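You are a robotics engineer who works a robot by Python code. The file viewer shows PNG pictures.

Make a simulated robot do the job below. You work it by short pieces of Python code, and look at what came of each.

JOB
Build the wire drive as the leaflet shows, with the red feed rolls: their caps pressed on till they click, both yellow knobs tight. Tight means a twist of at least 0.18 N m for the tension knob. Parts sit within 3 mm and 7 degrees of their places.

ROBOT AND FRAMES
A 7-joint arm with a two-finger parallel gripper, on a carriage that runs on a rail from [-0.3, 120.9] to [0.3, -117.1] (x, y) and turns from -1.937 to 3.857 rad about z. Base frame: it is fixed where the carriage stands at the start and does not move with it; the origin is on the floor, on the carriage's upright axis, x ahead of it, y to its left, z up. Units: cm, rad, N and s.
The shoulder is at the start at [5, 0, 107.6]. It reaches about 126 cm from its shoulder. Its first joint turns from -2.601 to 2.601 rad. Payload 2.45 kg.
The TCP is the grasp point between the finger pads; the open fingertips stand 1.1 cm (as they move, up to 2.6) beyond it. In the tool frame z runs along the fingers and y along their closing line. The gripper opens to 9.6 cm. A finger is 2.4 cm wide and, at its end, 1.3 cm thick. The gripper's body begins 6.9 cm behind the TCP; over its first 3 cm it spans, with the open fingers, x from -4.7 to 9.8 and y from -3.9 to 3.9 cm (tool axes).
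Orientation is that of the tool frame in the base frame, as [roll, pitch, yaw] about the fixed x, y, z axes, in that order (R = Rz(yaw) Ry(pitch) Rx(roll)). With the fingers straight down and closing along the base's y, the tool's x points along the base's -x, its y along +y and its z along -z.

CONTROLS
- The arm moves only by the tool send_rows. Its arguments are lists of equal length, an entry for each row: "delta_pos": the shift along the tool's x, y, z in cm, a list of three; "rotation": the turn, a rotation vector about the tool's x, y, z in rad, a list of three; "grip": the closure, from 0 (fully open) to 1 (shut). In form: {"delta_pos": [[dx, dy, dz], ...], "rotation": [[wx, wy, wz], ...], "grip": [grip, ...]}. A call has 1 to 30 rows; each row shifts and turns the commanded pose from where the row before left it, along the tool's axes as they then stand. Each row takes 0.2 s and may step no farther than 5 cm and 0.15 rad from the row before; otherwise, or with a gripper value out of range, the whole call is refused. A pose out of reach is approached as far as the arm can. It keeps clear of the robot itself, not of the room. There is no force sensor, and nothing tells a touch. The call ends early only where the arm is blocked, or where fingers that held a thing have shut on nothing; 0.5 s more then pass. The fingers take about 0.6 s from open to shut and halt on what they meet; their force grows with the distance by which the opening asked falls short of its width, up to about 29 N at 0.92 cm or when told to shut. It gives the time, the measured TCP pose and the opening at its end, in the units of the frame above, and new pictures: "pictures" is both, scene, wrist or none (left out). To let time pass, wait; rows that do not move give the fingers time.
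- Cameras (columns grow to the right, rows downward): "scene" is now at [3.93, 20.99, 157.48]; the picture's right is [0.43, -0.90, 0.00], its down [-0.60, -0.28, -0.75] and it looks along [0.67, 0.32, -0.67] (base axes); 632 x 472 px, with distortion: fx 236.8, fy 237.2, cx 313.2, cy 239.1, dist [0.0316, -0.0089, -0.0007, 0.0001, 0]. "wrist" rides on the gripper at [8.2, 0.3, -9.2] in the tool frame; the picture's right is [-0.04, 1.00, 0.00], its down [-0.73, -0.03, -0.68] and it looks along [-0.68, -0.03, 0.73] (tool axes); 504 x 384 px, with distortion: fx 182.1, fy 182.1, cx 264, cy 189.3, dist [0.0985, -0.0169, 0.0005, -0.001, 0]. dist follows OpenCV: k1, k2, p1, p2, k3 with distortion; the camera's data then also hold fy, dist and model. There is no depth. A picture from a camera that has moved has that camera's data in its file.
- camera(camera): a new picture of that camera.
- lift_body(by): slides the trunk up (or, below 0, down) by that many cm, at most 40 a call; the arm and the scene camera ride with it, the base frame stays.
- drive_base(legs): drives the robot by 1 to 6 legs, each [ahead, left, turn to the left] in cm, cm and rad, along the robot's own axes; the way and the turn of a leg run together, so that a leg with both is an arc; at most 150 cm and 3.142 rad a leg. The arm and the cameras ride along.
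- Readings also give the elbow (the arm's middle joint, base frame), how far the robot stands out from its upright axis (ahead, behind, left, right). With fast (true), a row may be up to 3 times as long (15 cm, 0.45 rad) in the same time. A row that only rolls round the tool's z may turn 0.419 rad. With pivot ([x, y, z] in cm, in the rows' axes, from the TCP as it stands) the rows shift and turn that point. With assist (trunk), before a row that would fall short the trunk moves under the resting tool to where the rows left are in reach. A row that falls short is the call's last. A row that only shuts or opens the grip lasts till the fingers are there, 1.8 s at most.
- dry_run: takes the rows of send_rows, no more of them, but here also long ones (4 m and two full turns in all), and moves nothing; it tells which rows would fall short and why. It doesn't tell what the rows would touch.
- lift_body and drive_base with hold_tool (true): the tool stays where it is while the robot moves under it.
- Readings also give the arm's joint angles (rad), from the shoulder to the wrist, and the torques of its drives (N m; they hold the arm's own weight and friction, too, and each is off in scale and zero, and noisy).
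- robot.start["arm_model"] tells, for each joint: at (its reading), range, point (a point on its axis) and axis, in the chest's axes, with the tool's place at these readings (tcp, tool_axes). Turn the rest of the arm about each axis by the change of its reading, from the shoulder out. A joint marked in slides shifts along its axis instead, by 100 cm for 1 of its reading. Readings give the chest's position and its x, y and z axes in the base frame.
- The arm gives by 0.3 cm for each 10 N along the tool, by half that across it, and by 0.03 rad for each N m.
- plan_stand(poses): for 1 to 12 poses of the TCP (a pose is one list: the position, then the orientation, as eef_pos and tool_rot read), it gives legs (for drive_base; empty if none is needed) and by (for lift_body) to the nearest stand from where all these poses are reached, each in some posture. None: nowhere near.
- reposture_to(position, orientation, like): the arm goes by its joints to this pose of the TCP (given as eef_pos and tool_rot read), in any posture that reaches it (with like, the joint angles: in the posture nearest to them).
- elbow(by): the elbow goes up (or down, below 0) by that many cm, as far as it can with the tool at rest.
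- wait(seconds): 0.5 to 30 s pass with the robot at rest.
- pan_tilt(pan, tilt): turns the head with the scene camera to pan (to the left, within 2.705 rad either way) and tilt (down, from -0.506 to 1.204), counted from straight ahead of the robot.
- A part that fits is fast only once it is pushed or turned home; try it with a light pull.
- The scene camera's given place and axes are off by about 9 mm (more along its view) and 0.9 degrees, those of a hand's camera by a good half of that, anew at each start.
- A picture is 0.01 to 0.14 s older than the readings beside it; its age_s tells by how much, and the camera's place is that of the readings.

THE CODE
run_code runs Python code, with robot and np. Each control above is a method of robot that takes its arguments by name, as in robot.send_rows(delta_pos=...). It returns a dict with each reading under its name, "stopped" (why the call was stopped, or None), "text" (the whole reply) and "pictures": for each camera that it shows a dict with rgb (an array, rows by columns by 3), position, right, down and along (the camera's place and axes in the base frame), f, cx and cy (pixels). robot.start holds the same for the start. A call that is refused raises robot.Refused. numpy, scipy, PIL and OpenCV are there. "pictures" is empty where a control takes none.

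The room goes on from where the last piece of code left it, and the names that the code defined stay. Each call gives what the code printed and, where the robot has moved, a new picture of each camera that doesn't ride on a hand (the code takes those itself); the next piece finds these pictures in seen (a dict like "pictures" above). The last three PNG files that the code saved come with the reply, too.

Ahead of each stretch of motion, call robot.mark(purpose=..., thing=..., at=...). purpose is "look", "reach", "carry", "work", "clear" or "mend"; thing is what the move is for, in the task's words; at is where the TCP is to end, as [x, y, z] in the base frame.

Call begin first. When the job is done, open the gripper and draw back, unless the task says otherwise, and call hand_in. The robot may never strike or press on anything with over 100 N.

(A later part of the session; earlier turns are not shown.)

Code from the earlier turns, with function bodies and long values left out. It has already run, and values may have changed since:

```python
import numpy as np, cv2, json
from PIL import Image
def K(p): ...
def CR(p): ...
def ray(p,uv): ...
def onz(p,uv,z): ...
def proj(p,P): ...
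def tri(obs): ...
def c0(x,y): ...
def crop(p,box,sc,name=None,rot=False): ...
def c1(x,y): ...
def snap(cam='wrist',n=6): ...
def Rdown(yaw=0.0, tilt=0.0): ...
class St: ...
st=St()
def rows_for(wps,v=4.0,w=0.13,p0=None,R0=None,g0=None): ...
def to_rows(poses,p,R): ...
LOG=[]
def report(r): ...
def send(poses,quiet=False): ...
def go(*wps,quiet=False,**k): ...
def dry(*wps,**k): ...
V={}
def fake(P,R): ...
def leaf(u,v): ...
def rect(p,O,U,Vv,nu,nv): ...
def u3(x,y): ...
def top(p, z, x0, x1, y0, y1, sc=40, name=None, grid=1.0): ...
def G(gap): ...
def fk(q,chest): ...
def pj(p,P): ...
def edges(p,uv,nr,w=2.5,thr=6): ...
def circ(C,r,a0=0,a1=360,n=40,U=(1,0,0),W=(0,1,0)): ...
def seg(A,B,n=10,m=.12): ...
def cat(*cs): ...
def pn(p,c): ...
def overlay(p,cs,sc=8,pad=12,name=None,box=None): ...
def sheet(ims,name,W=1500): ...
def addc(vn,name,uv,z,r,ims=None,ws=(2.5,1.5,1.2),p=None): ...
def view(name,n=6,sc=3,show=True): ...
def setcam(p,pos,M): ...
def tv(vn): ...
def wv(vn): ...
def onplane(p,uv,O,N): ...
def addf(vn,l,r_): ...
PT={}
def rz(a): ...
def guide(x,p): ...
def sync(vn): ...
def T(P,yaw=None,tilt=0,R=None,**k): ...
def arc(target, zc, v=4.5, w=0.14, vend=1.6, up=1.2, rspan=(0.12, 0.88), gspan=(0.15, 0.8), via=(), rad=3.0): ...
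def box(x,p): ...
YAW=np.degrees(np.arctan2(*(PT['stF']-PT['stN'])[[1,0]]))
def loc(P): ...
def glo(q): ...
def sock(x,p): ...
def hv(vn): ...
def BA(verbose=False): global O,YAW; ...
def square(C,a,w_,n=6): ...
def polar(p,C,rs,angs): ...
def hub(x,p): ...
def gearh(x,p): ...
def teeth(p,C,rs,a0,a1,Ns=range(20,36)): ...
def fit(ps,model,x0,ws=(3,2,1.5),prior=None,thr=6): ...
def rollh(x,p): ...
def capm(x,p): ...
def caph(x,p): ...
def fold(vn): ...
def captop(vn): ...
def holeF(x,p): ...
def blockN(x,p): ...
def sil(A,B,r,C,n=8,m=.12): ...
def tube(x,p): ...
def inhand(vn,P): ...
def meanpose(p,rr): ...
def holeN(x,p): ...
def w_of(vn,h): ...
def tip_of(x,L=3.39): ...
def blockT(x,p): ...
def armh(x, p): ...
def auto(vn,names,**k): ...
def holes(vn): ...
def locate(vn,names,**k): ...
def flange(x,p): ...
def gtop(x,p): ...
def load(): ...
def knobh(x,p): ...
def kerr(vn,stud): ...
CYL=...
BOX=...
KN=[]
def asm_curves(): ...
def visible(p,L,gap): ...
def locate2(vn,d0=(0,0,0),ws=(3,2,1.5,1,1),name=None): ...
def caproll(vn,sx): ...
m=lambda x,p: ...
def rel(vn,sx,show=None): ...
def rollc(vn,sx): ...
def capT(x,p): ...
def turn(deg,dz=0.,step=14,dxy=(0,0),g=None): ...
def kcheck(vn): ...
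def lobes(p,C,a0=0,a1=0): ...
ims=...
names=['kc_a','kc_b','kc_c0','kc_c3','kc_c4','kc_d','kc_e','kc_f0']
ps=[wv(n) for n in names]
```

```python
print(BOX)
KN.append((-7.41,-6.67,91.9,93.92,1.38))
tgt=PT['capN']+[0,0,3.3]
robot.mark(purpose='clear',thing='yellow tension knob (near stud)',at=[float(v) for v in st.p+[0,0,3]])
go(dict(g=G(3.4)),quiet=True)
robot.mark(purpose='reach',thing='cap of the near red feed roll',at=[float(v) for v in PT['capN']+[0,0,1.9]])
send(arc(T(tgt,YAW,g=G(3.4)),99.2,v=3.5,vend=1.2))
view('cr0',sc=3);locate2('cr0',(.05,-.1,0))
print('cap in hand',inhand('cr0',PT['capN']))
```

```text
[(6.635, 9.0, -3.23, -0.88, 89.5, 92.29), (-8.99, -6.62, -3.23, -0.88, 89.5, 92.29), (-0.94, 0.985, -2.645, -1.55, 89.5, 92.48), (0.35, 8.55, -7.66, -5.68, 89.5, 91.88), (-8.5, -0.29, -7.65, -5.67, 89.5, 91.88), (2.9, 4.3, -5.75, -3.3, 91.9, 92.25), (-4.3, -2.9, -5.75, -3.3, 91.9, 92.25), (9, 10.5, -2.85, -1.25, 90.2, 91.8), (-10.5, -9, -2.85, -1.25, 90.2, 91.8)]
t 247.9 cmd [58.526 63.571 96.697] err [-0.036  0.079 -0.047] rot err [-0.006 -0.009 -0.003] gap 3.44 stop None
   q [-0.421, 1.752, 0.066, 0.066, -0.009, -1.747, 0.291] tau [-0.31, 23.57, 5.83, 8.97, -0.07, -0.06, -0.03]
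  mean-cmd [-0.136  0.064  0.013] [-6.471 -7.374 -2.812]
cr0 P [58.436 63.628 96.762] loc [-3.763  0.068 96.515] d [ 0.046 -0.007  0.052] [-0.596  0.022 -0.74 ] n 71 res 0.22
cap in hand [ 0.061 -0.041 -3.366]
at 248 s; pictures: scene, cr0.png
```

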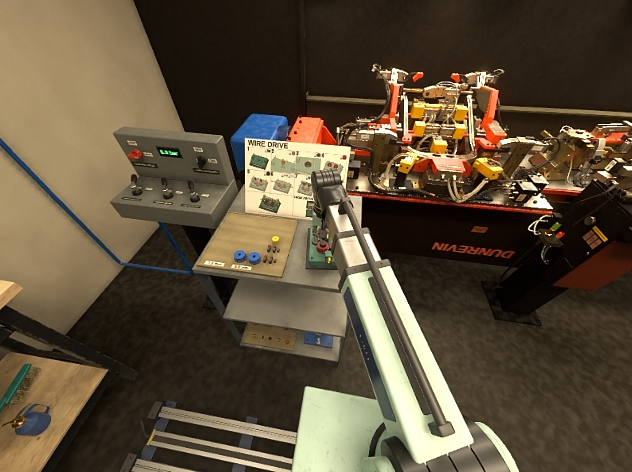

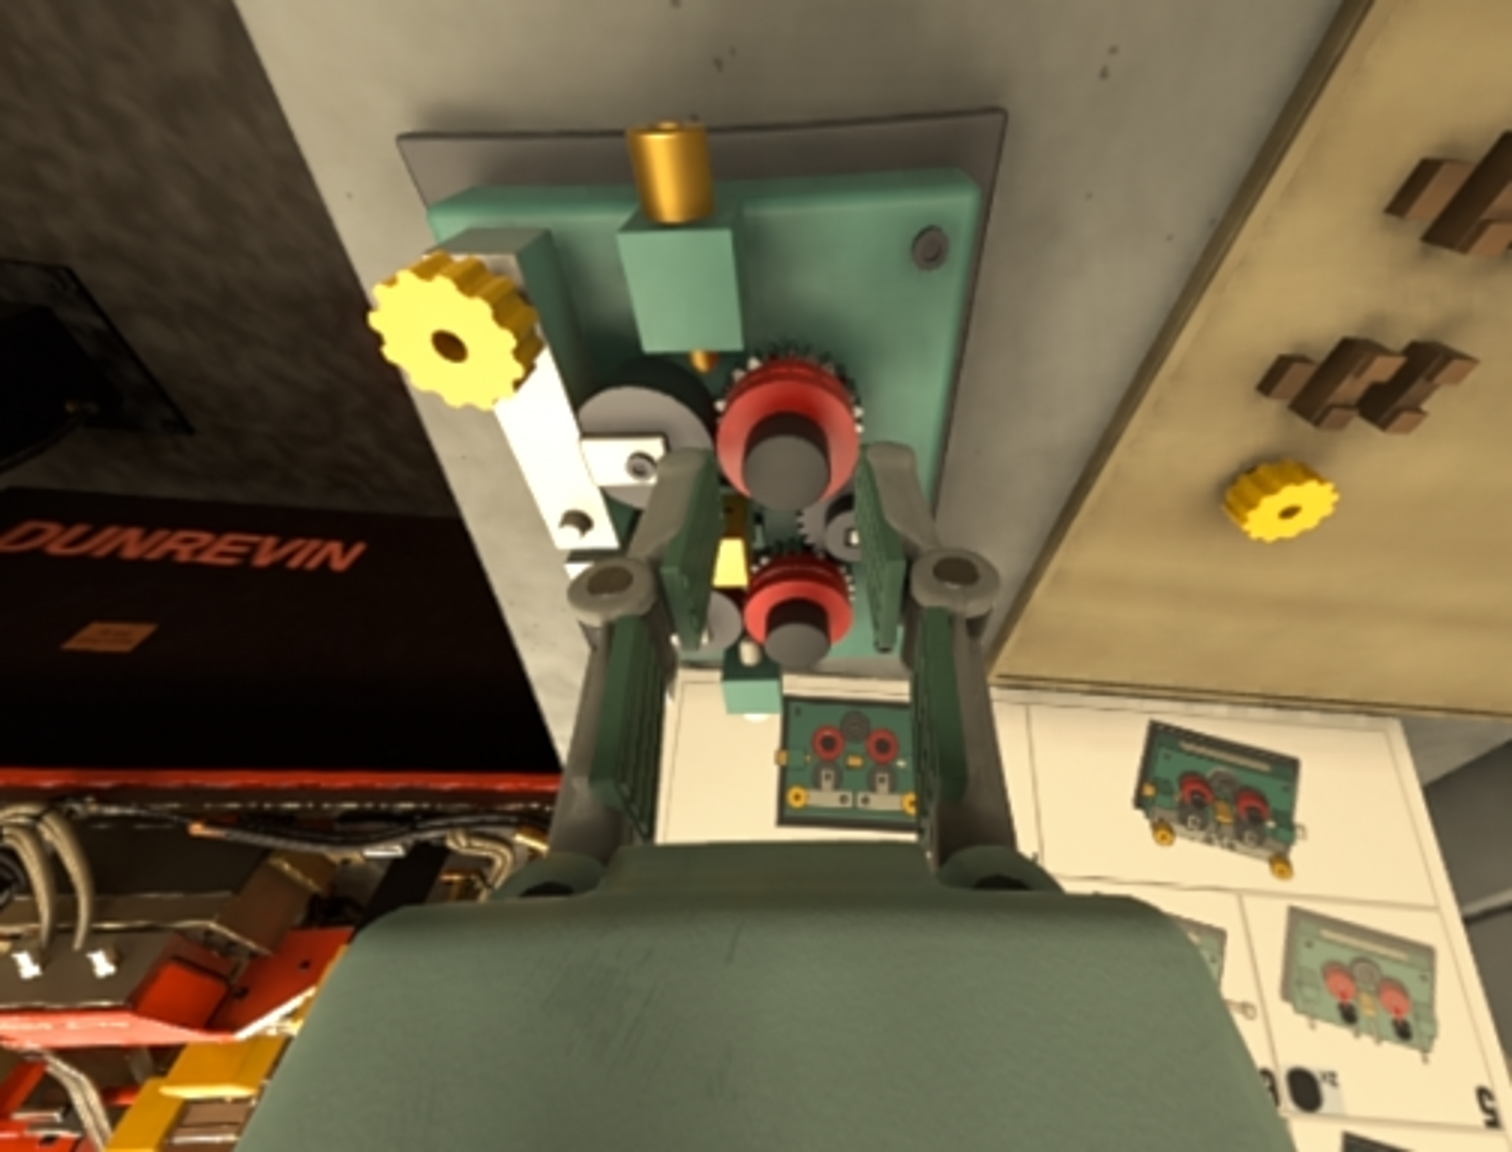

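```python
fold('cr0')
go(T(glo([-3.64,0,94.97]),YAW,n=3,g=G(3.1)))
go(dict(g=1.0))
tau0=np.array(st.r['joint torques'])
def capck(vn):
    view(vn,show=False);locate2(vn,(.05,-.05,0))
    x=fit(wv(vn),lambda x,p:circ(x[:3],x[3],n=36),np.r_[PT['capN'],1.19],prior=[1,1,1,.001]);print('   cap',loc(x[:3]),'in hand',inhand(vn,x[:3]),fit.res,fit.n)
    return np.array(crop(V[vn],(225,110,300,200),6))
i1=capck('cr1')
robot.mark(purpose='work',thing='cap of the near red feed roll',at=[float(v) for v in st.p+[0,0,.3]])
go(dict(p=st.p+[0,0,.3],n=2));load()
i2=capck('cr2')
sheet([i1,i2],'cmp.png')
```

```text
t 248.9 cmd [58.566 63.576 95.217] err [-0.076 -0.036 -0.037] rot err [0.002 0.002 0.008] gap 3.11 stop None
   q [-0.415, 1.728, 0.066, 0.066, 0.003, -1.728, 0.278] tau [-0.97, 23.71, 4.95, 7.82, -0.19, -0.13, 0.02]
t 249.7 cmd [58.566 63.576 95.217] err [-0.096 -0.006 -0.067] rot err [0.002 0.002 0.009] gap 2.34 stop None
   q [-0.415, 1.726, 0.066, 0.066, 0.003, -1.728, 0.278] tau [-0.32, 24.22, 5.08, 7.99, -0.12, -0.22, 0.08]
  mean-cmd [-0.097 -0.035  0.008] [1.256 3.708 7.56 ]
cr1 P [58.558 63.557 95.183] loc [-3.65  -0.018 94.936] d [ 0.09   0.016 -0.043] [-0.459  0.272 -1.136] n 80 res 0.19
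   cap [-3.483 -0.014 92.938] in hand [ 0.175  0.    -1.997] 0.2536363796002796 36
t 250.5 cmd [58.566 63.576 95.517] err [-0.076  0.014 -0.057] rot err [0.001 0.002 0.009] gap 2.34 stop None
   q [-0.415, 1.731, 0.066, 0.066, 0.003, -1.733, 0.278] tau [-0.48, 24.73, 5.5, 8.75, -0.13, -0.3, 0.1]
   dtau [-0.16  0.51  0.42  0.76 -0.01 -0.08  0.02]
  mean-cmd [-0.085 -0.015 -0.054] [1.648 3.708 7.158]
cr2 P [58.548 63.558 95.463] loc [-3.66  -0.015 95.217] d [ 0.067 -0.003  0.001] [-0.548  0.129 -0.838] n 81 res 0.22
   cap [-3.522 -0.002 93.263] in hand [ 0.145  0.009 -1.953] 0.2324464339911043 36
at 251 s; pictures: scene, cmp.png
```

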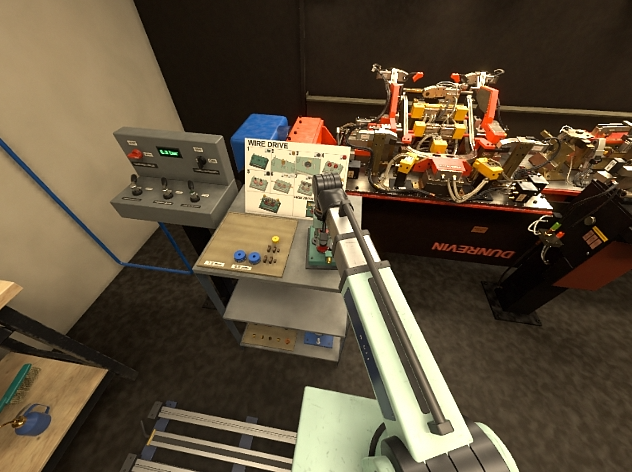

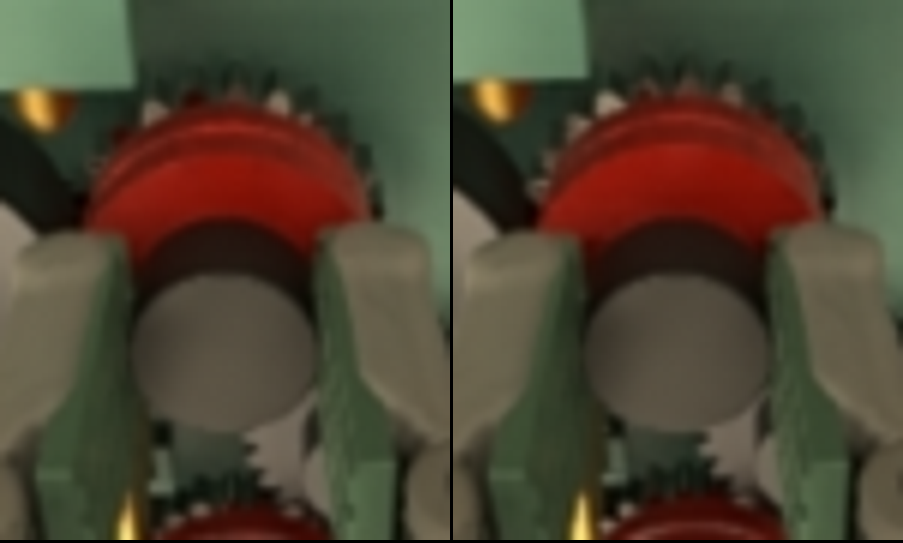

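```python
print(V['cr1'].keys())
sel=[]
for k,p in V.items():
    if 'P0' in p:
        L=loc(p['P0'])
        if abs(abs(L[0])-3.6)<.8 and abs(L[1])<.6 and L[2]<98 and p['gap']<3.7: print(k,np.round(L,2),np.round(loc(p['cp']),2),p['gap']);sel.append(k)
ims=[]
for k in sel:
    im=np.array(crop(V[k],(228,115,298,195),4)).copy();cv2.putText(im,k,(4,20),0,.7,(255,255,255),2);ims.append(im)
sheet(ims,'cmp.png',W=1720)
```

```text
dict_keys(['position', 'right', 'down', 'along', 'f', 'cx', 'cy', 'fy', 'dist', 'model', 'age_s', 'rgb', 'tcp', 'Rm', 'cp', 'cR', 'gap', 'q', 'P0', 'R0', 'P', 'R'])
c2 [ 3.96  0.08 96.37] [ 3.69 -0.11 96.4 ] 2.39
c3 [ 3.66 -0.   95.03] [ 3.45 -0.17 95.07] 2.39
c4 [ 3.69  0.03 94.72] [ 3.48 -0.18 94.02] 2.39
c5 [ 3.69  0.03 94.79] [ 3.5  -0.18 95.02] 2.39
c6 [ 3.64  0.03 94.75] [ 3.55 -0.19 95.17] 2.39
e2 [-2.92 -0.21 96.35] [-2.95 -0.22 96.34] 2.39
e3 [-3.37  0.09 96.02] [-3.3   0.03 95.99] 2.39
e4 [-3.3   0.04 94.96] [-3.28  0.01 95.05] 2.39
e5 [-3.35 -0.02 94.56] [-3.28  0.01 94.  ] 2.36
e6 [-3.42  0.04 94.94] [-3.28  0.01 95.17] 2.36
e7 [-3.39  0.07 94.94] [-3.42  0.06 94.96] 2.95
e8 [-3.56  0.03 95.06] [-3.46  0.02 95.08] 2.36
e9 [-3.49  0.05 96.08] [-3.46  0.02 96.13] 2.36
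e10 [-3.52  0.05 94.86] [-3.46  0.02 94.08] 2.36
e11 [-3.61  0.11 95.2 ] [-3.46  0.04 95.21] 2.36
e12 [-3.47  0.07 96.04] [-3.46  0.06 96.05] 2.36
e13 [-3.62  0.04 95.24] [-3.55  0.   95.16] 2.36
e14 [-3.39  0.03 95.68] [-3.49 -0.01 95.15] 0.0
e15 [-3.37  0.03 95.72] [-3.49 -0.01 94.63] 0.0
e16 [-3.47 -0.02 94.89] [-3.49 -0.01 94.85] 3.1
e17 [-3.48  0.01 94.96] [-3.49 -0.01 95.18] 2.34
cr0 [-3.81  0.08 96.46] [-3.76  0.07 96.52] 3.44
cr1 [-3.74 -0.02 94.98] [-3.64 -0.   94.97] 2.34
cr2 [-3.73 -0.   95.22] [-3.64 -0.   95.27] 2.34
at 251 s; pictures: cmp.png
```

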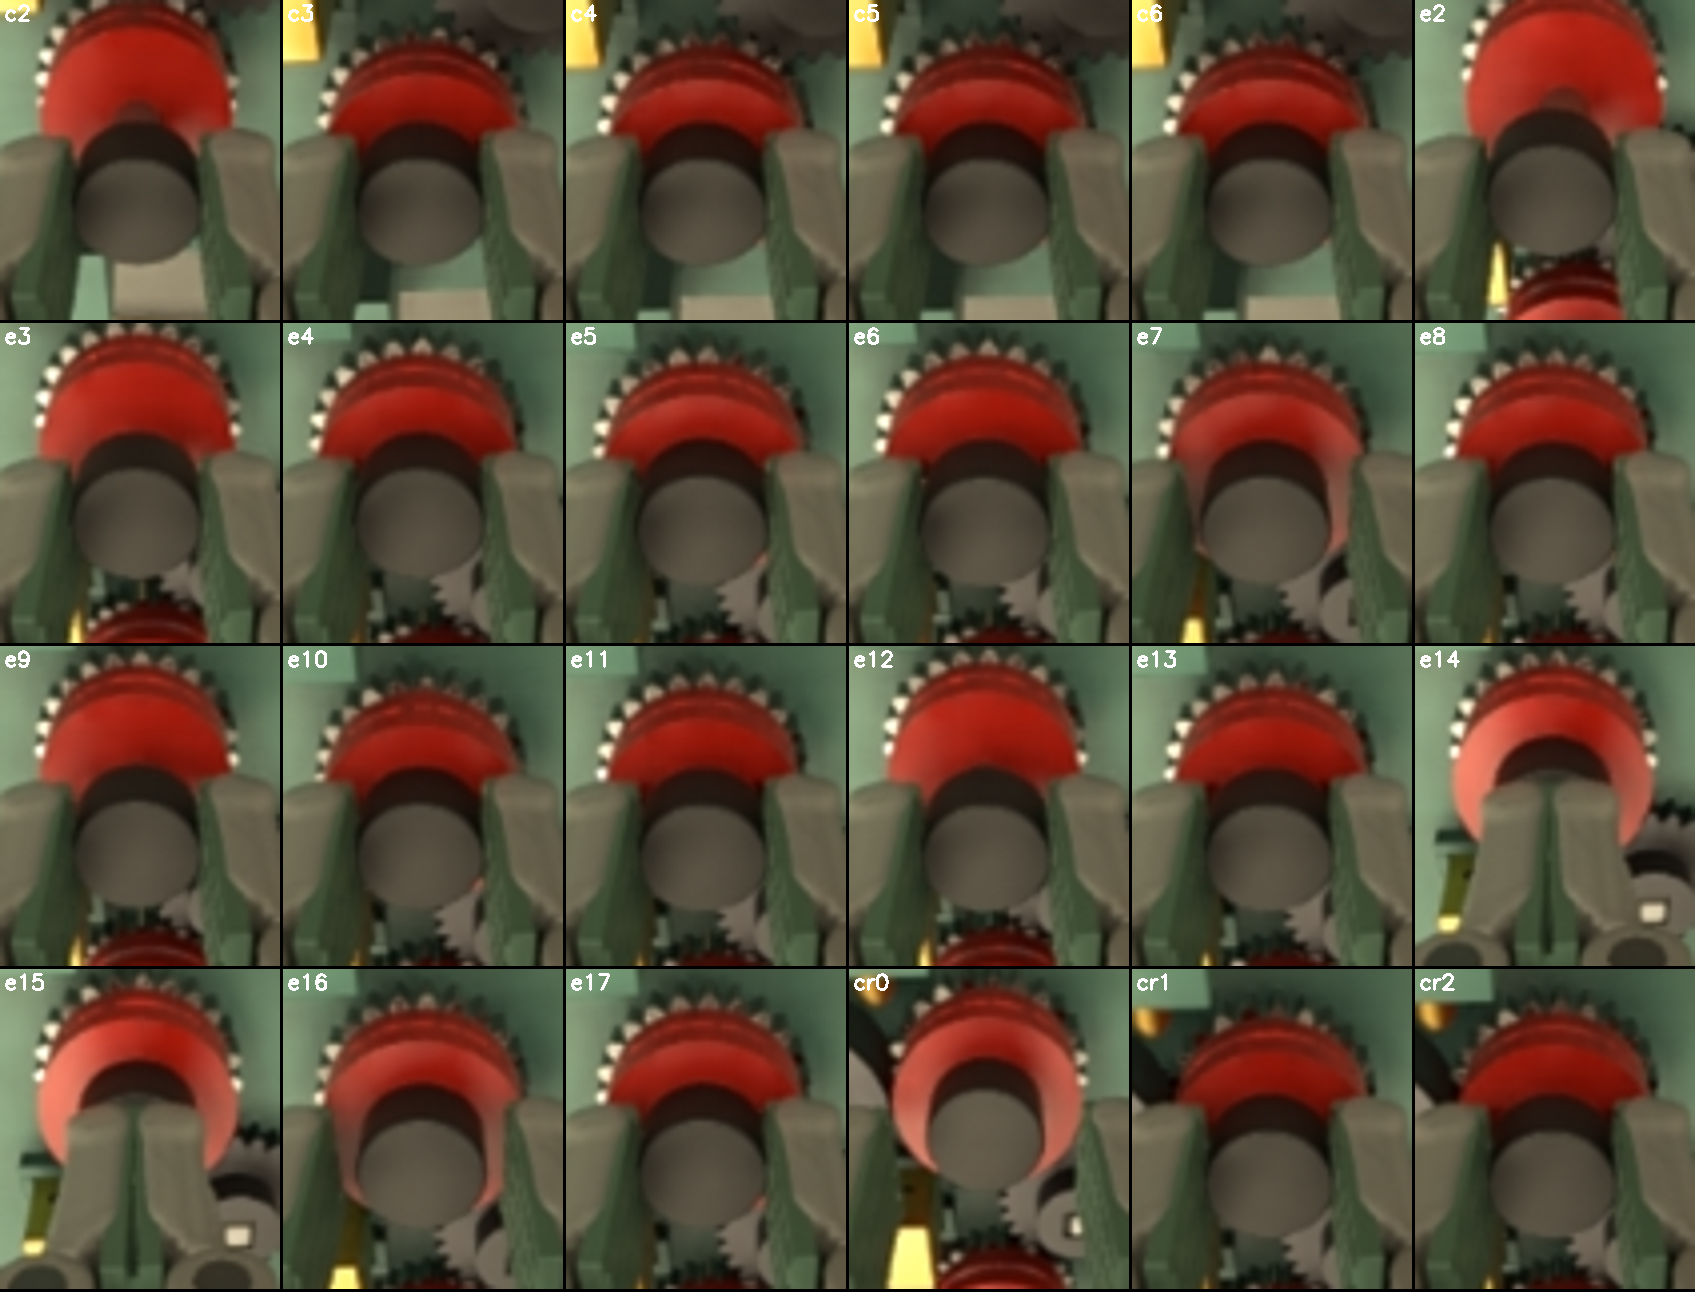

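```python
ks=list(V.keys());i0=ks.index('c6')
def relcap(k,sx):
    p=V[k];q=wv(k);ax=glo([sx*3.613,0,91.73]);ct=glo([sx*3.613,0,93.02])
    uv=pj(q,np.array([ct]))[0]
    if not(15<uv[0]<490 and 15<uv[1]<265): return None
    C=np.array(q['position']);dist=np.linalg.norm(C-ct)
    if dist>22: return None
    a=(ct-C)/dist;u=np.array([0,0,1.])-a*a[2];sn=np.linalg.norm(u);u/=sn;w=np.cross(a,u)
    def vis(c):
        uv=pj(q,c[0]);U,Vv=uv.T;ok=(U>4)&(U<500)&(Vv>4)&(Vv<272)&~((Vv>140)&(abs(U-262)<(24+p['gap']*6.5+np.clip(Vv-150,0,45)*.6+np.clip(Vv-200,0,99)*.25))&(abs(U-262)>p['gap']*6.0));return ok
    o1=vis(circ(ax,2.0,n=60));c0=circ(ax,2.0,n=60)[0];dd=C-c0;dd/=dd[:,2:3]
    for h in np.arange(0,1.5,.1): o1&=np.linalg.norm((c0+dd*h-ax)[:,:2],axis=1)>1.35
    o2=vis(circ(ct,1.18,n=40))
    if o1.sum()<20 or o2.sum()<20: return None
    x1=fit(q,lambda x,p:tuple(c[o1] for c in circ(ax+x[0]*u+x[1]*w,2.0,n=60)),[0,0]);r1=fit.res
    x2=fit(q,lambda x,p:tuple(c[o2] for c in circ(ct+x[0]*u+x[1]*w,x[2],n=40)),np.r_[x1,1.18]);r2=fit.res
    h1=glo([-3.67,-.01,93.16])-glo([-3.613,0,93.02])
    return np.round(x2[:2]-x1,3),np.round([h1@u,h1@w],3),round(x2[2],3),round(r1,2),round(r2,2),round(dist,1)
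for k in ks[i0:]:
    if 'P0' not in V[k]: continue
    try:
        a=relcap(k,-1)
        if a: print(k,'N',*a)
    except Exception as e: pass
print()
for k in ks[i0:]:
    if 'P0' not in V[k]: continue
    try:
        a=relcap(k,1)
        if a: print(k,'F',*a)
    except Exception as e: pass
```

```text
numpy/_core/fromnumeric.py:3860: RuntimeWarning: Mean of empty slice.
  return _methods._mean(a, axis=axis, dtype=dtype,
numpy/_core/_methods.py:144: RuntimeWarning: invalid value encountered in scalar divide
  ret = ret.dtype.type(ret / rcount)
c6 N [0. 0.] [-0.03   0.042] 1.18 0.1 nan 10.8
e2 N [0.51  0.007] [0.022 0.013] 1.395 0.18 0.31 14.3
e3 N [ 0.185 -0.071] [0.028 0.014] 1.449 0.14 0.58 14.2
e9 N [ 0.155 -0.033] [0.029 0.014] 1.395 0.1 0.37 14.4
e12 N [ 0.127 -0.042] [0.029 0.014] 1.284 0.15 0.31 14.3
t3 N [ 0.013 -0.012] [0.02  0.001] 1.192 0.13 0.18 13.4
k3 N [ 0.06  -0.038] [ 0.062 -0.018] 1.197 0.12 0.12 18.5
k4 N [ 0.052 -0.045] [ 0.086 -0.018] 1.2 0.14 0.14 15.6
n3 N [ 0.091 -0.089] [ 0.095 -0.056] 1.203 0.13 0.09 16.4
n4 N [ 0.098 -0.08 ] [ 0.096 -0.056] 1.203 0.15 0.11 16.4
n5 N [ 0.097 -0.083] [ 0.096 -0.056] 1.202 0.16 0.13 16.2
n6 N [ 0.106 -0.082] [ 0.099 -0.056] 1.203 0.22 0.12 15.1
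n80 N [0.057 0.008] [ 0.063 -0.012] 1.203 0.15 0.22 16.8
n90 N [0.019 0.032] [0.027 0.015] 1.191 0.11 0.24 13.4
n100 N [-0.05   0.034] [-0.023  0.042] 1.223 0.14 0.09 11.5
n101 N [ 0.096 -0.069] [ 0.084 -0.047] 1.198 0.21 0.14 12.5
n11 N [ 0.106 -0.075] [ 0.098 -0.055] 1.2 0.18 0.12 14.2
n12 N [ 0.102 -0.076] [ 0.098 -0.055] 1.2 0.22 0.11 14.3
n13 N [ 0.103 -0.079] [ 0.098 -0.055] 1.202 0.19 0.09 14.3
n140 N [ 0.063 -0.089] [ 0.1   -0.057] 1.2 0.09 0.1 17.7
n141 N [ 0.058 -0.061] [ 0.091 -0.046] 1.209 0.1 0.1 19.2
n143 N [0.039 0.012] [0.045 0.004] 1.189 0.17 0.18 14.7
n144 N [-0.009  0.054] [-0.014  0.035] 1.187 0.11 0.1 11.6
n145 N [ 0.093 -0.064] [ 0.085 -0.047] 1.193 0.14 0.13 12.3
kc_a N [ 0.097 -0.064] [ 0.085 -0.047] 1.197 0.19 0.13 12.3
kc_b N [ 0.101 -0.084] [ 0.099 -0.055] 1.201 0.19 0.14 14.2
kc_c0 N [ 0.067 -0.111] [ 0.101 -0.057] 1.214 0.12 0.09 17.8
kc_c1 N [ 0.074 -0.044] [ 0.092 -0.046] 1.217 0.09 0.07 19.2
kc_c3 N [0.034 0.017] [0.046 0.004] 1.189 0.12 0.2 14.6
kc_c4 N [-0.006  0.055] [-0.013  0.034] 1.186 0.12 0.12 11.5
kc_c5 N [ 0.098 -0.07 ] [ 0.086 -0.047] 1.197 0.27 0.15 12.2
kc_d N [ 0.096 -0.068] [ 0.086 -0.047] 1.196 0.24 0.14 12.2
kc_e N [ 0.104 -0.083] [ 0.098 -0.055] 1.201 0.23 0.12 14.3
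kc_f0 N [ 0.069 -0.102] [ 0.101 -0.057] 1.214 0.1 0.08 17.8
kc_f1 N [ 0.072 -0.071] [ 0.092 -0.046] 1.213 0.09 0.08 19.2
kc_g0 N [ 0.052 -0.063] [ 0.089 -0.042] 1.214 0.13 0.1 19.2
kc_g1 N [ 0.056 -0.044] [ 0.089 -0.041] 1.22 0.14 0.15 19.2
kc_g2 N [ 0.067 -0.057] [ 0.089 -0.041] 1.24 0.13 0.19 19.2
cr0 N [0.022 0.025] [0.029 0.015] 1.188 0.13 0.18 14.9

e2 F [0.003 0.04 ] [0.069 0.011] 1.179 0.13 0.09 19.0
e3 F [0.008 0.03 ] [0.073 0.012] 1.189 0.11 0.1 19.1
e7 F [0.011 0.025] [0.079 0.012] 1.186 0.1 0.11 18.5
e9 F [0.009 0.025] [0.074 0.012] 1.188 0.09 0.18 19.3
e12 F [0.009 0.014] [0.074 0.012] 1.188 0.12 0.14 19.2
e13 F [0.014 0.005] [0.079 0.012] 1.192 0.1 0.15 18.8
e16 F [0.01  0.003] [0.08  0.012] 1.191 0.09 0.13 18.5
u6 F [-0.052 -0.009] [-0.012 -0.039] 1.195 0.17 0.09 9.4
a4 F [-0.025 -0.   ] [ 0.037 -0.042] 1.179 0.1 0.12 14.8
a5 F [-0.02  -0.005] [ 0.045 -0.042] 1.183 0.09 0.1 13.6
a6 F [-0.007 -0.005] [ 0.061 -0.042] 1.186 0.14 0.07 11.6
n90 F [0.005 0.028] [0.074 0.013] 1.182 0.09 0.15 18.3
n140 F [-0.022 -0.004] [ 0.09  -0.045] 1.184 0.2 0.09 19.1
n143 F [0.007 0.012] [0.083 0.007] 1.19 0.09 0.1 20.1
kc_c0 F [-0.003 -0.006] [ 0.092 -0.046] 1.197 0.1 0.13 19.2
kc_c3 F [0.001 0.015] [0.084 0.007] 1.188 0.09 0.14 20.0
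kc_f0 F [-0.005 -0.007] [ 0.092 -0.046] 1.194 0.07 0.13 19.2
cr0 F [0.005 0.02 ] [0.073 0.012] 1.191 0.06 0.16 19.8
cr1 F [0.013 0.021] [0.08  0.012] 1.177 0.07 0.18 18.7
cr2 F [0.009 0.023] [0.079 0.012] 1.183 0.05 0.12 18.9
at 251 s; pictures: none, as the robot has not moved
```

```python
robot.mark(purpose='mend',thing='cap of the near red feed roll',at=[float(v) for v in glo([-3.59,0,94.8])])
go(T(glo([-3.60,0,96.6]),YAW,n=3))
view('cr3',show=False);locate2('cr3',(.05,-.05,0));load()
hc=np.array([-.02,0,-1.78]);print('cap',loc(w_of('cr3',hc)))
crop(V['cr3'],(215,100,310,200),7,'cmp.png')
```

```text
t 251.5 cmd [58.606 63.581 96.847] err [-0.106 -0.001 -0.057] rot err [0.002 0.002 0.009] gap 2.34 stop None
   q [-0.415, 1.754, 0.068, 0.068, 0.003, -1.754, 0.278] tau [-0.56, 24.77, 5.96, 9.74, -0.14, -0.34, 0.09]
  mean-cmd [-0.041  0.024 -0.005] [1.884 2.638 7.149]
cr3 P [58.55  63.563 96.796] loc [-3.658 -0.01  96.549] d [-0.015 -0.042 -0.046] [-0.472  0.159 -0.882] n 88 res 0.24
   dtau [-0.24  0.55  0.88  1.75 -0.02 -0.12  0.01]
cap [-3.682 -0.007 94.769]
at 252 s; pictures: scene, cmp.png
```

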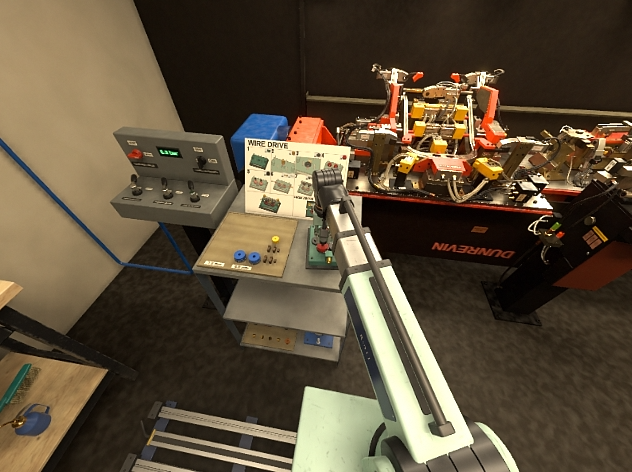

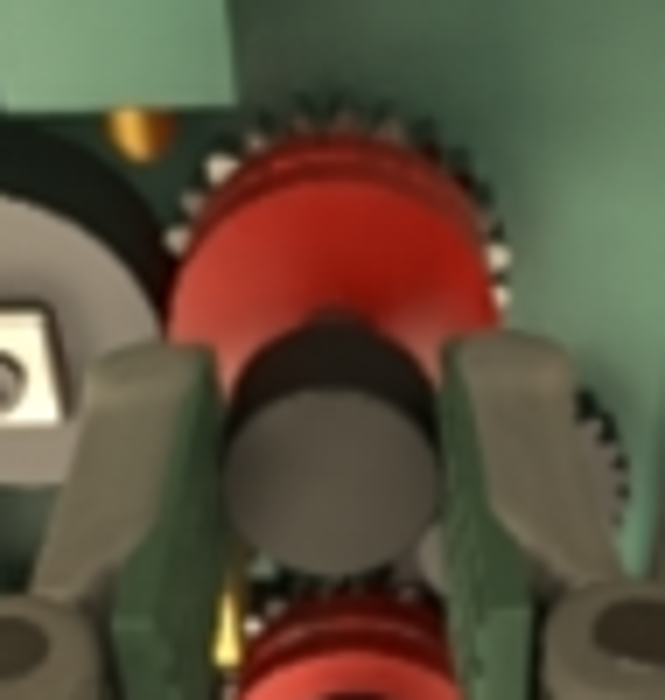

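```python
hc=np.array([.015,0,-1.78])
robot.mark(purpose='work',thing='cap of the near red feed roll',at=[float(v) for v in glo([-3.6,0,94.8])])
go(T(glo([-3.565,0.005,95.2]),YAW,n=4));d=load()
view('cr4',show=False);locate2('cr4',(.05,-.05,0));print('cap',loc(w_of('cr4',hc)))
ims=[np.array(crop(V['cr4'],(225,110,300,200),6))]
if d[1]>-3:
    go(T(glo([-3.565,0.005,93.85]),YAW,n=4));load()
    view('cr5',show=False);locate2('cr5',(.05,-.05,0));print('cap',loc(w_of('cr5',hc)))
    ims.append(np.array(crop(V['cr5'],(225,110,300,200),6)))
ims.append(np.array(crop(V['cr1'],(225,110,300,200),6)))
sheet(ims,'cmp.png')
```

```text
t 253.0 cmd [58.64  63.59  95.447] err [ 0.01  -0.08  -0.007] rot err [0.001 0.002 0.009] gap 2.34 stop None
   q [-0.415, 1.73, 0.066, 0.068, 0.003, -1.731, 0.278] tau [-0.13, 23.71, 5.37, 8.45, -0.14, -0.16, 0.03]
   dtau [ 0.19 -0.51  0.29  0.46 -0.02  0.06 -0.05]
  mean-cmd [-0.019  0.006  0.004] [1.438 3.339 7.317]
cr4 P [58.596 63.568 95.445] loc [-3.611 -0.011 95.198] d [-0.025 -0.028 -0.006] [-0.621  0.029 -0.716] n 83 res 0.18
cap [-3.602 -0.009 93.418]
t 254.2 cmd [58.64  63.59  94.097] err [-0.01  -0.02   0.903] rot err [0.005 0.001 0.012] gap 2.34 stop None
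   q [-0.415, 1.721, 0.066, 0.066, 0.003, -1.719, 0.276] tau [-0.64, 7.53, 2.5, 2.98, -0.23, -0.18, 0.09]
   dtau [ -0.32 -16.69  -2.58  -5.01  -0.11   0.04   0.01]
  mean-cmd [-0.056 -0.035  0.898] [3.552 0.073 9.308]
cr5 P [58.579 63.575 94.979] loc [-3.627 -0.003 94.732] d [-0.005  0.019 -0.016] [-0.574  0.181 -1.253] n 81 res 0.21
cap [-3.612  0.003 92.952]
at 254 s; pictures: scene, cmp.png
```

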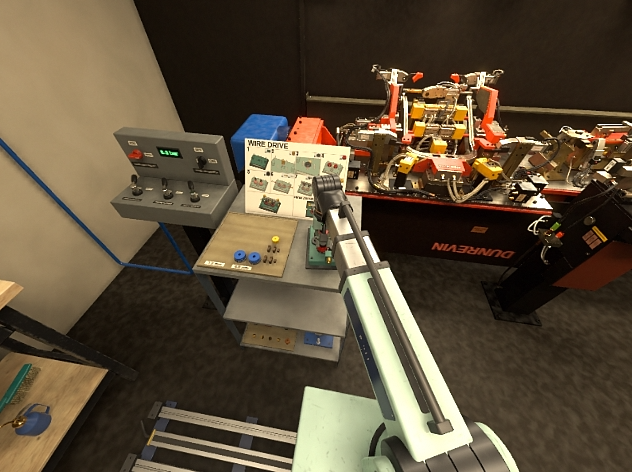

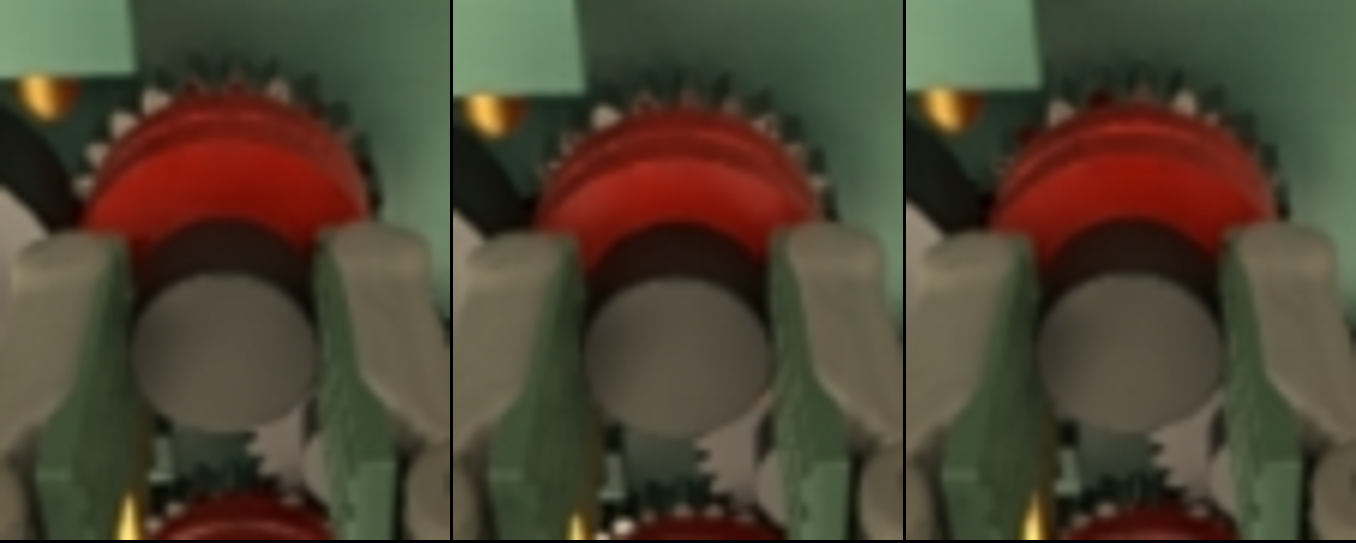

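```python
go(T(glo([-3.565,0.005,94.78]),YAW,n=3));d=load()
view('cr6',show=False);locate2('cr6',(.05,-.05,0));print('cap',loc(w_of('cr6',hc)))
```

```text
t 255.0 cmd [58.64  63.59  95.027] err [-0.01  -0.02  -0.047] rot err [0.005 0.002 0.012] gap 2.34 stop None
   q [-0.414, 1.723, 0.066, 0.066, 0.005, -1.721, 0.276] tau [0.44, 25.72, 3.65, 5.29, -0.81, -0.69, 0.13]
   dtau [ 0.76  1.5  -1.43 -2.7  -0.69 -0.47  0.05]
  mean-cmd [-0.03   0.014 -0.034] [4.566 1.643 9.115]
cr6 P [58.582 63.574 94.949] loc [-3.625 -0.003 94.702] d [-0.028 -0.03  -0.044] [-0.552  0.148 -0.834] n 82 res 0.23
cap [-3.612  0.004 92.922]
at 255 s; pictures: scene
```

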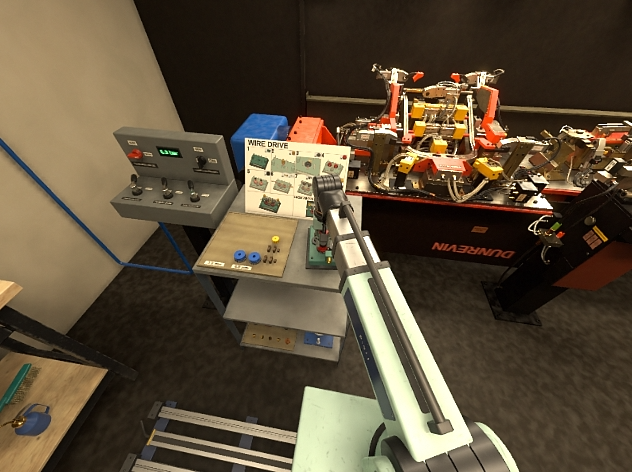

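```python
go(T(glo([-3.565,0.005,94.87]),YAW,n=1));d=load()
view('cr7',show=False);locate2('cr7',(.05,-.05,0));print('cap',loc(w_of('cr7',hc)))
sheet([np.array(crop(V[n],(225,110,300,200),6)) for n in ['cr5','cr7','cr1']],'cmp.png')
```

```text
t 255.3 cmd [58.64  63.59  95.117] err [-0.01  -0.03  -0.137] rot err [ 0.006 -0.     0.01 ] gap 2.34 stop None
   q [-0.414, 1.723, 0.066, 0.066, 0.007, -1.721, 0.276] tau [0.47, 25.64, 3.48, 5.0, -0.79, -0.83, 0.05]
   dtau [ 0.79  1.42 -1.6  -2.99 -0.67 -0.61 -0.03]
  mean-cmd [-0.059  0.016 -0.093] [5.865 1.626 8.8  ]
cr7 P [58.581 63.572 94.951] loc [-3.626 -0.005 94.704] d [-0.    -0.034 -0.072] [-0.471  0.23  -0.938] n 82 res 0.23
cap [-3.613  0.005 92.924]
at 255 s; pictures: scene, cmp.png
```

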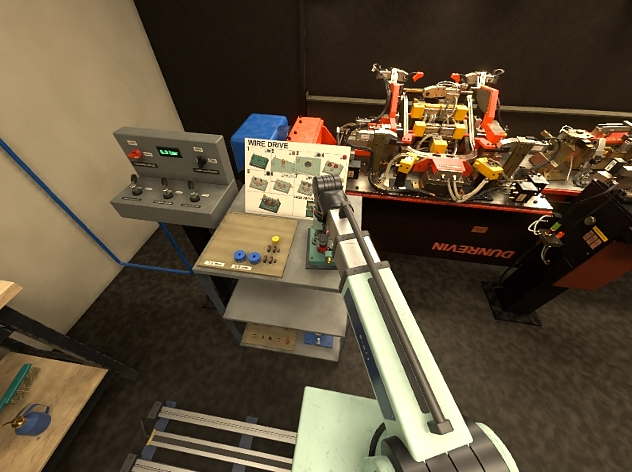

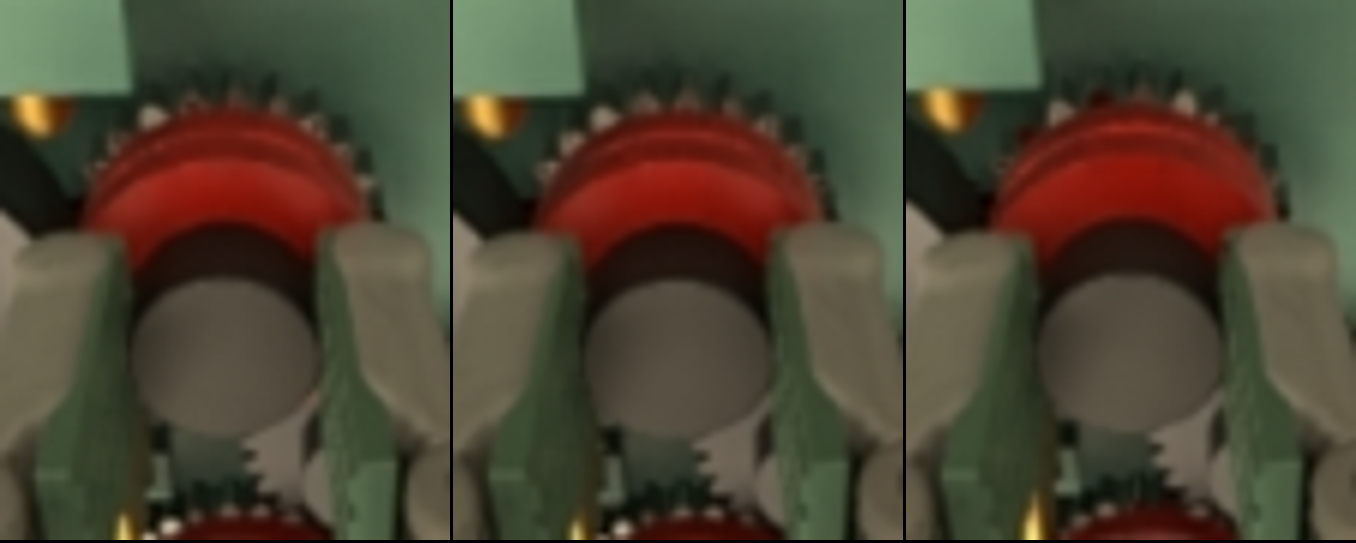

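```python
st.r=robot.wait(seconds=.5);report(st.r);load()
```

```text
t 255.8 cmd [58.64  63.59  95.117] err [ 0.    -0.03  -0.127] rot err [ 0.006 -0.     0.009] gap 2.34 stop None
   q [-0.414, 1.723, 0.066, 0.066, 0.005, -1.721, 0.276] tau [0.17, 25.35, 3.44, 4.93, -1.01, -1.04, 0.12]
   dtau [ 0.49  1.13 -1.64 -3.06 -0.89 -0.82  0.04]
at 256 s; pictures: scene
```

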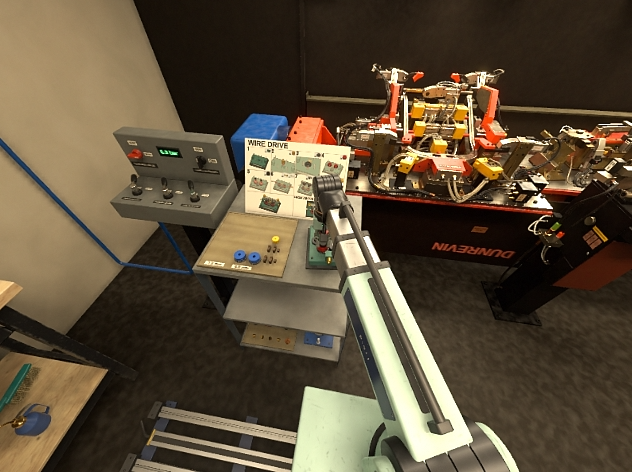

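```python
go(T(glo([-3.565,0.005,94.97]),YAW,n=2));d=load()
view('cr8',show=False);locate2('cr8',(.05,-.05,0));print('cap',loc(w_of('cr8',hc)))
```

```text
t 256.5 cmd [58.64  63.59  95.217] err [ 0.    -0.02  -0.227] rot err [0.001 0.003 0.009] gap 2.34 stop None
   q [-0.414, 1.723, 0.066, 0.066, 0.005, -1.724, 0.276] tau [-0.03, 30.01, 5.7, 9.17, -0.9, -0.44, 0.17]
   dtau [ 0.29  5.79  0.62  1.18 -0.78 -0.22  0.09]
  mean-cmd [-0.077  0.    -0.212] [2.366 4.573 8.208]
cr8 P [58.592 63.577 94.95 ] loc [-3.614 -0.001 94.704] d [ 0.029 -0.013 -0.055] [-0.492  0.147 -0.622] n 81 res 0.22
cap [-3.607  0.003 92.924]
at 257 s; pictures: scene
```

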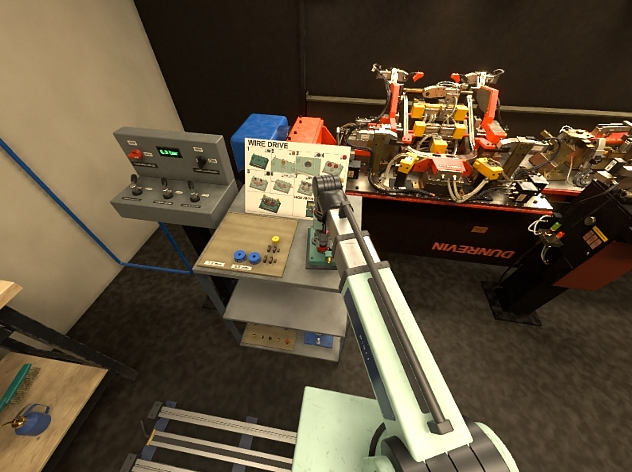

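```python
go(T(glo([-3.565,0.005,94.55]),YAW,n=1),dict(n=1));d=load()
robot.mark(purpose='clear',thing='cap of the near red feed roll',at=[float(v) for v in glo([-3.6,0,98.5])])
go(T(glo([-3.565,0.005,94.75]),YAW,g=G(3.3),n=1),dict(n=2));load()
view('cr9',show=False);locate2('cr9',(.05,-.05,0))
sheet([np.array(crop(V[n],(225,110,300,200),6)) for n in ['cr9','e16','e7']],'cmp.png')
```

```text
t 257.0 cmd [58.64  63.59  94.797] err [-0.1   -0.03   0.183] rot err [0.002 0.    0.009] gap 2.34 stop None
   q [-0.415, 1.723, 0.066, 0.066, 0.003, -1.724, 0.278] tau [-0.68, 19.01, 3.81, 5.76, -0.13, -0.22, 0.05]
   dtau [-0.36 -5.21 -1.27 -2.23 -0.01  0.   -0.03]
t 257.7 cmd [58.64  63.59  94.997] err [-0.18  -0.09  -0.067] rot err [0.003 0.    0.009] gap 3.29 stop None
   q [-0.415, 1.723, 0.066, 0.066, 0.003, -1.721, 0.278] tau [-0.43, 24.84, 4.7, 8.13, -0.14, -0.27, 0.05]
   dtau [-0.11  0.62 -0.38  0.14 -0.02 -0.05 -0.03]
  mean-cmd [-0.119 -0.022 -0.004] [2.429 0.75  6.863]
cr9 P [58.59  63.551 94.94 ] loc [-3.619 -0.027 94.693] d [ 0.07  -0.017 -0.053] [-0.47   0.061 -0.685] n 71 res 0.22
at 258 s; pictures: scene, cmp.png
```

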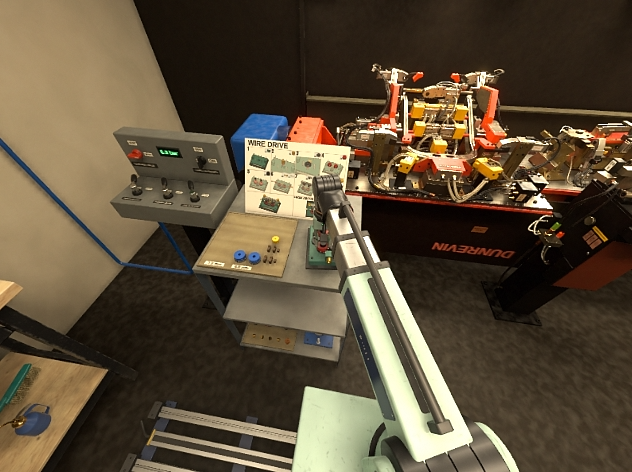

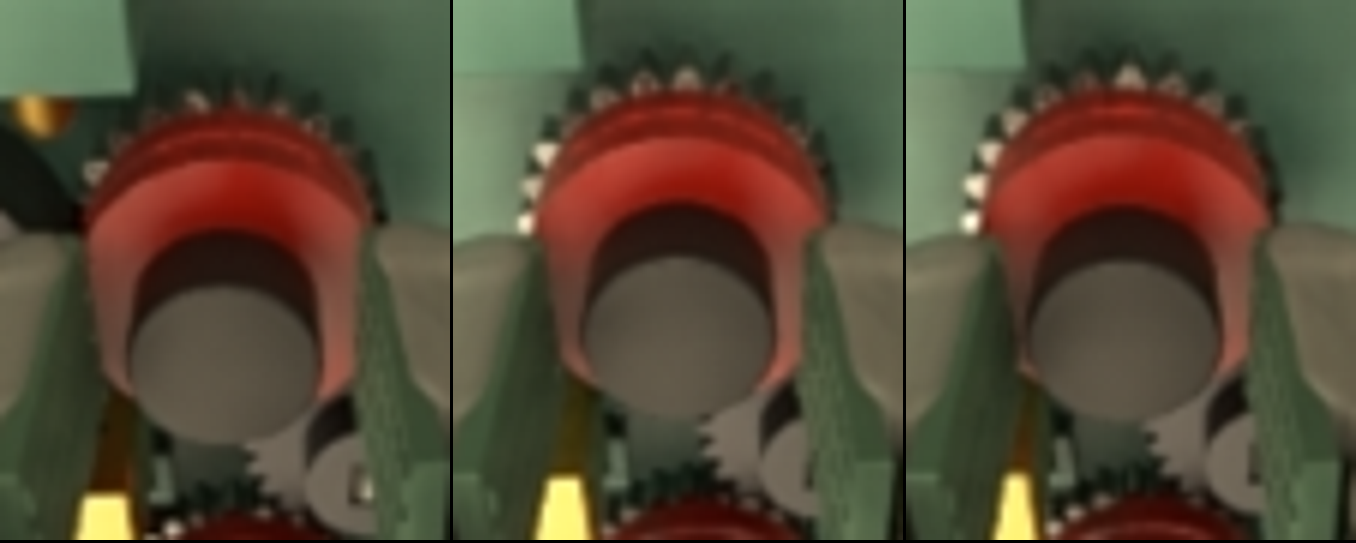

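```python
def prof(k,sx=-1):
    q=wv(k);ax=glo([sx*3.613,0,91.73])
    x1=fit(q,lambda x,p:circ(ax+[x[0],x[1],0],2.0,YAW+125,YAW+235,30),[0,0],ws=(3,2,1.5,1));r1=fit.res
    c=ax+[x1[0],x1[1],0]
    x2=fit(q,lambda x,p:circ(c+[0,x[1],x[0]],1.2,YAW+130,YAW+230,20),[0,0],ws=(3,2,1.5,1));r2=fit.res
    x3=fit(q,lambda x,p:circ(c+[0,x[1],1.28+x[0]],x[2],n=40),[x2[0],x2[1],1.19],ws=(2,1.5,1));r3=fit.res
    print(k,'bottom dz,dy',np.round(x2,3),'top dz,dy,r',np.round(x3,3),'res',round(r1,2),round(r2,2),round(r3,2))
for k in ['c4','c5','c6']: prof(k,1)
for k in ['e5','e7','e10','e16','e17','cr0','cr1','cr5','cr6','cr7','cr8','cr9']: prof(k)
view('cr10',show=False);locate2('cr10',(.05,-.05,0));prof('cr10')
```

```text
c4 bottom dz,dy [ 0.044 -0.035] top dz,dy,r [ 0.011 -0.021  1.178] res 0.09 0.04 0.21
c5 bottom dz,dy [ 0.042 -0.035] top dz,dy,r [ 0.017 -0.026  1.177] res 0.1 0.04 0.21
c6 bottom dz,dy [ 0.045 -0.036] top dz,dy,r [ 0.022 -0.037  1.181] res 0.12 0.03 0.22
e5 bottom dz,dy [0.005 0.001] top dz,dy,r [-0.019  0.025  1.171] res 0.09 0.05 0.26
e7 bottom dz,dy [0.165 0.019] top dz,dy,r [0.14  0.034 1.17 ] res 0.07 0.05 0.21
e10 bottom dz,dy [-0.012 -0.003] top dz,dy,r [-0.029  0.017  1.169] res 0.09 0.04 0.27
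e16 bottom dz,dy [0.003 0.011] top dz,dy,r [ 0.01  -0.009  1.19 ] res 0.08 0.06 0.28
e17 bottom dz,dy [-0.001  0.006] top dz,dy,r [-0.039  0.024  1.173] res 0.1 0.04 0.22
cr0 bottom dz,dy [ 0.064 -0.019] top dz,dy,r [ 0.061 -0.03   1.182] res 0.06 0.05 0.18
cr1 bottom dz,dy [ 0.062 -0.019] top dz,dy,r [0.06  0.012 1.178] res 0.09 0.05 0.2
cr5 bottom dz,dy [ 0.007 -0.006] top dz,dy,r [-0.019  0.029  1.178] res 0.08 0.05 0.23
cr6 bottom dz,dy [ 0.005 -0.001] top dz,dy,r [-0.01   0.029  1.173] res 0.09 0.05 0.18
cr7 bottom dz,dy [ 0.003 -0.004] top dz,dy,r [-0.009  0.023  1.171] res 0.08 0.04 0.21
cr8 bottom dz,dy [ 0.007 -0.006] top dz,dy,r [-0.007  0.026  1.175] res 0.08 0.04 0.2
cr9 bottom dz,dy [ 0.15  -0.028] top dz,dy,r [ 0.142 -0.033  1.186] res 0.06 0.04 0.21
  mean-cmd [-0.119 -0.022 -0.004] [2.429 0.75  6.863]
cr10 P [58.59  63.551 94.943] loc [-3.62  -0.027 94.696] d [ 0.069 -0.017 -0.05 ] [-0.481  0.07  -0.759] n 71 res 0.23
cr10 bottom dz,dy [ 0.15  -0.028] top dz,dy,r [ 0.142 -0.032  1.186] res 0.07 0.03 0.19
at 258 s; pictures: none, as the robot has not moved
```

```python
robot.mark(purpose='mend',thing='cap of the near red feed roll',at=[float(v) for v in glo([-3.6,0,94.8])])
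go(T(glo([-3.565,0.005,95.03]),YAW,g=G(2.95),n=1),dict(n=1),dict(g=1.0))
view('cs0',show=False);locate2('cs0',(.05,-.05,0));prof('cs0');load()
go(T(glo([-3.565,0.005,96.65]),YAW,n=3),T(glo([-3.565,0.005,95.25]),YAW,n=4));d=load()
view('cs1',show=False);locate2('cs1',(.05,-.05,0))
sheet([np.array(crop(V[n],(225,110,300,200),6)) for n in ['cs0','cs1','cr4']],'cmp.png')
```

```text
t 258.8 cmd [58.64  63.59  95.277] err [-0.19   0.01  -0.077] rot err [0.002 0.    0.009] gap 2.35 stop None
   q [-0.417, 1.728, 0.066, 0.066, 0.002, -1.728, 0.278] tau [-1.44, 24.28, 5.73, 9.22, 0.77, -0.03, 0.02]
  mean-cmd [-0.129  0.004 -0.02 ] [0.727 0.899 7.149]
cs0 P [58.585 63.555 95.238] loc [-3.624 -0.023 94.991] d [ 0.074 -0.039 -0.019] [-0.562  0.275 -1.051] n 82 res 0.22
cs0 bottom dz,dy [ 0.13  -0.027] top dz,dy,r [ 0.108 -0.006  1.168] res 0.06 0.06 0.26
   dtau [-1.12  0.06  0.65  1.23  0.89  0.19 -0.06]
t 260.6 cmd [58.64  63.59  95.497] err [-0.09  -0.03  -0.037] rot err [0.003 0.    0.009] gap 2.35 stop None
   q [-0.414, 1.733, 0.066, 0.066, 0.003, -1.731, 0.276] tau [-0.25, 23.47, 4.78, 7.72, -0.45, -0.21, 0.08]
   dtau [ 0.07 -0.75 -0.3  -0.27 -0.33  0.01  0.  ]
  mean-cmd [-0.077 -0.128  0.074] [2.65  1.067 7.661]
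cs1 P [58.586 63.523 95.553] loc [-3.627 -0.055 95.306] d [ 0.023  0.06  -0.018] [-0.483  0.223 -1.397] n 81 res 0.25
at 261 s; pictures: scene, cmp.png
```

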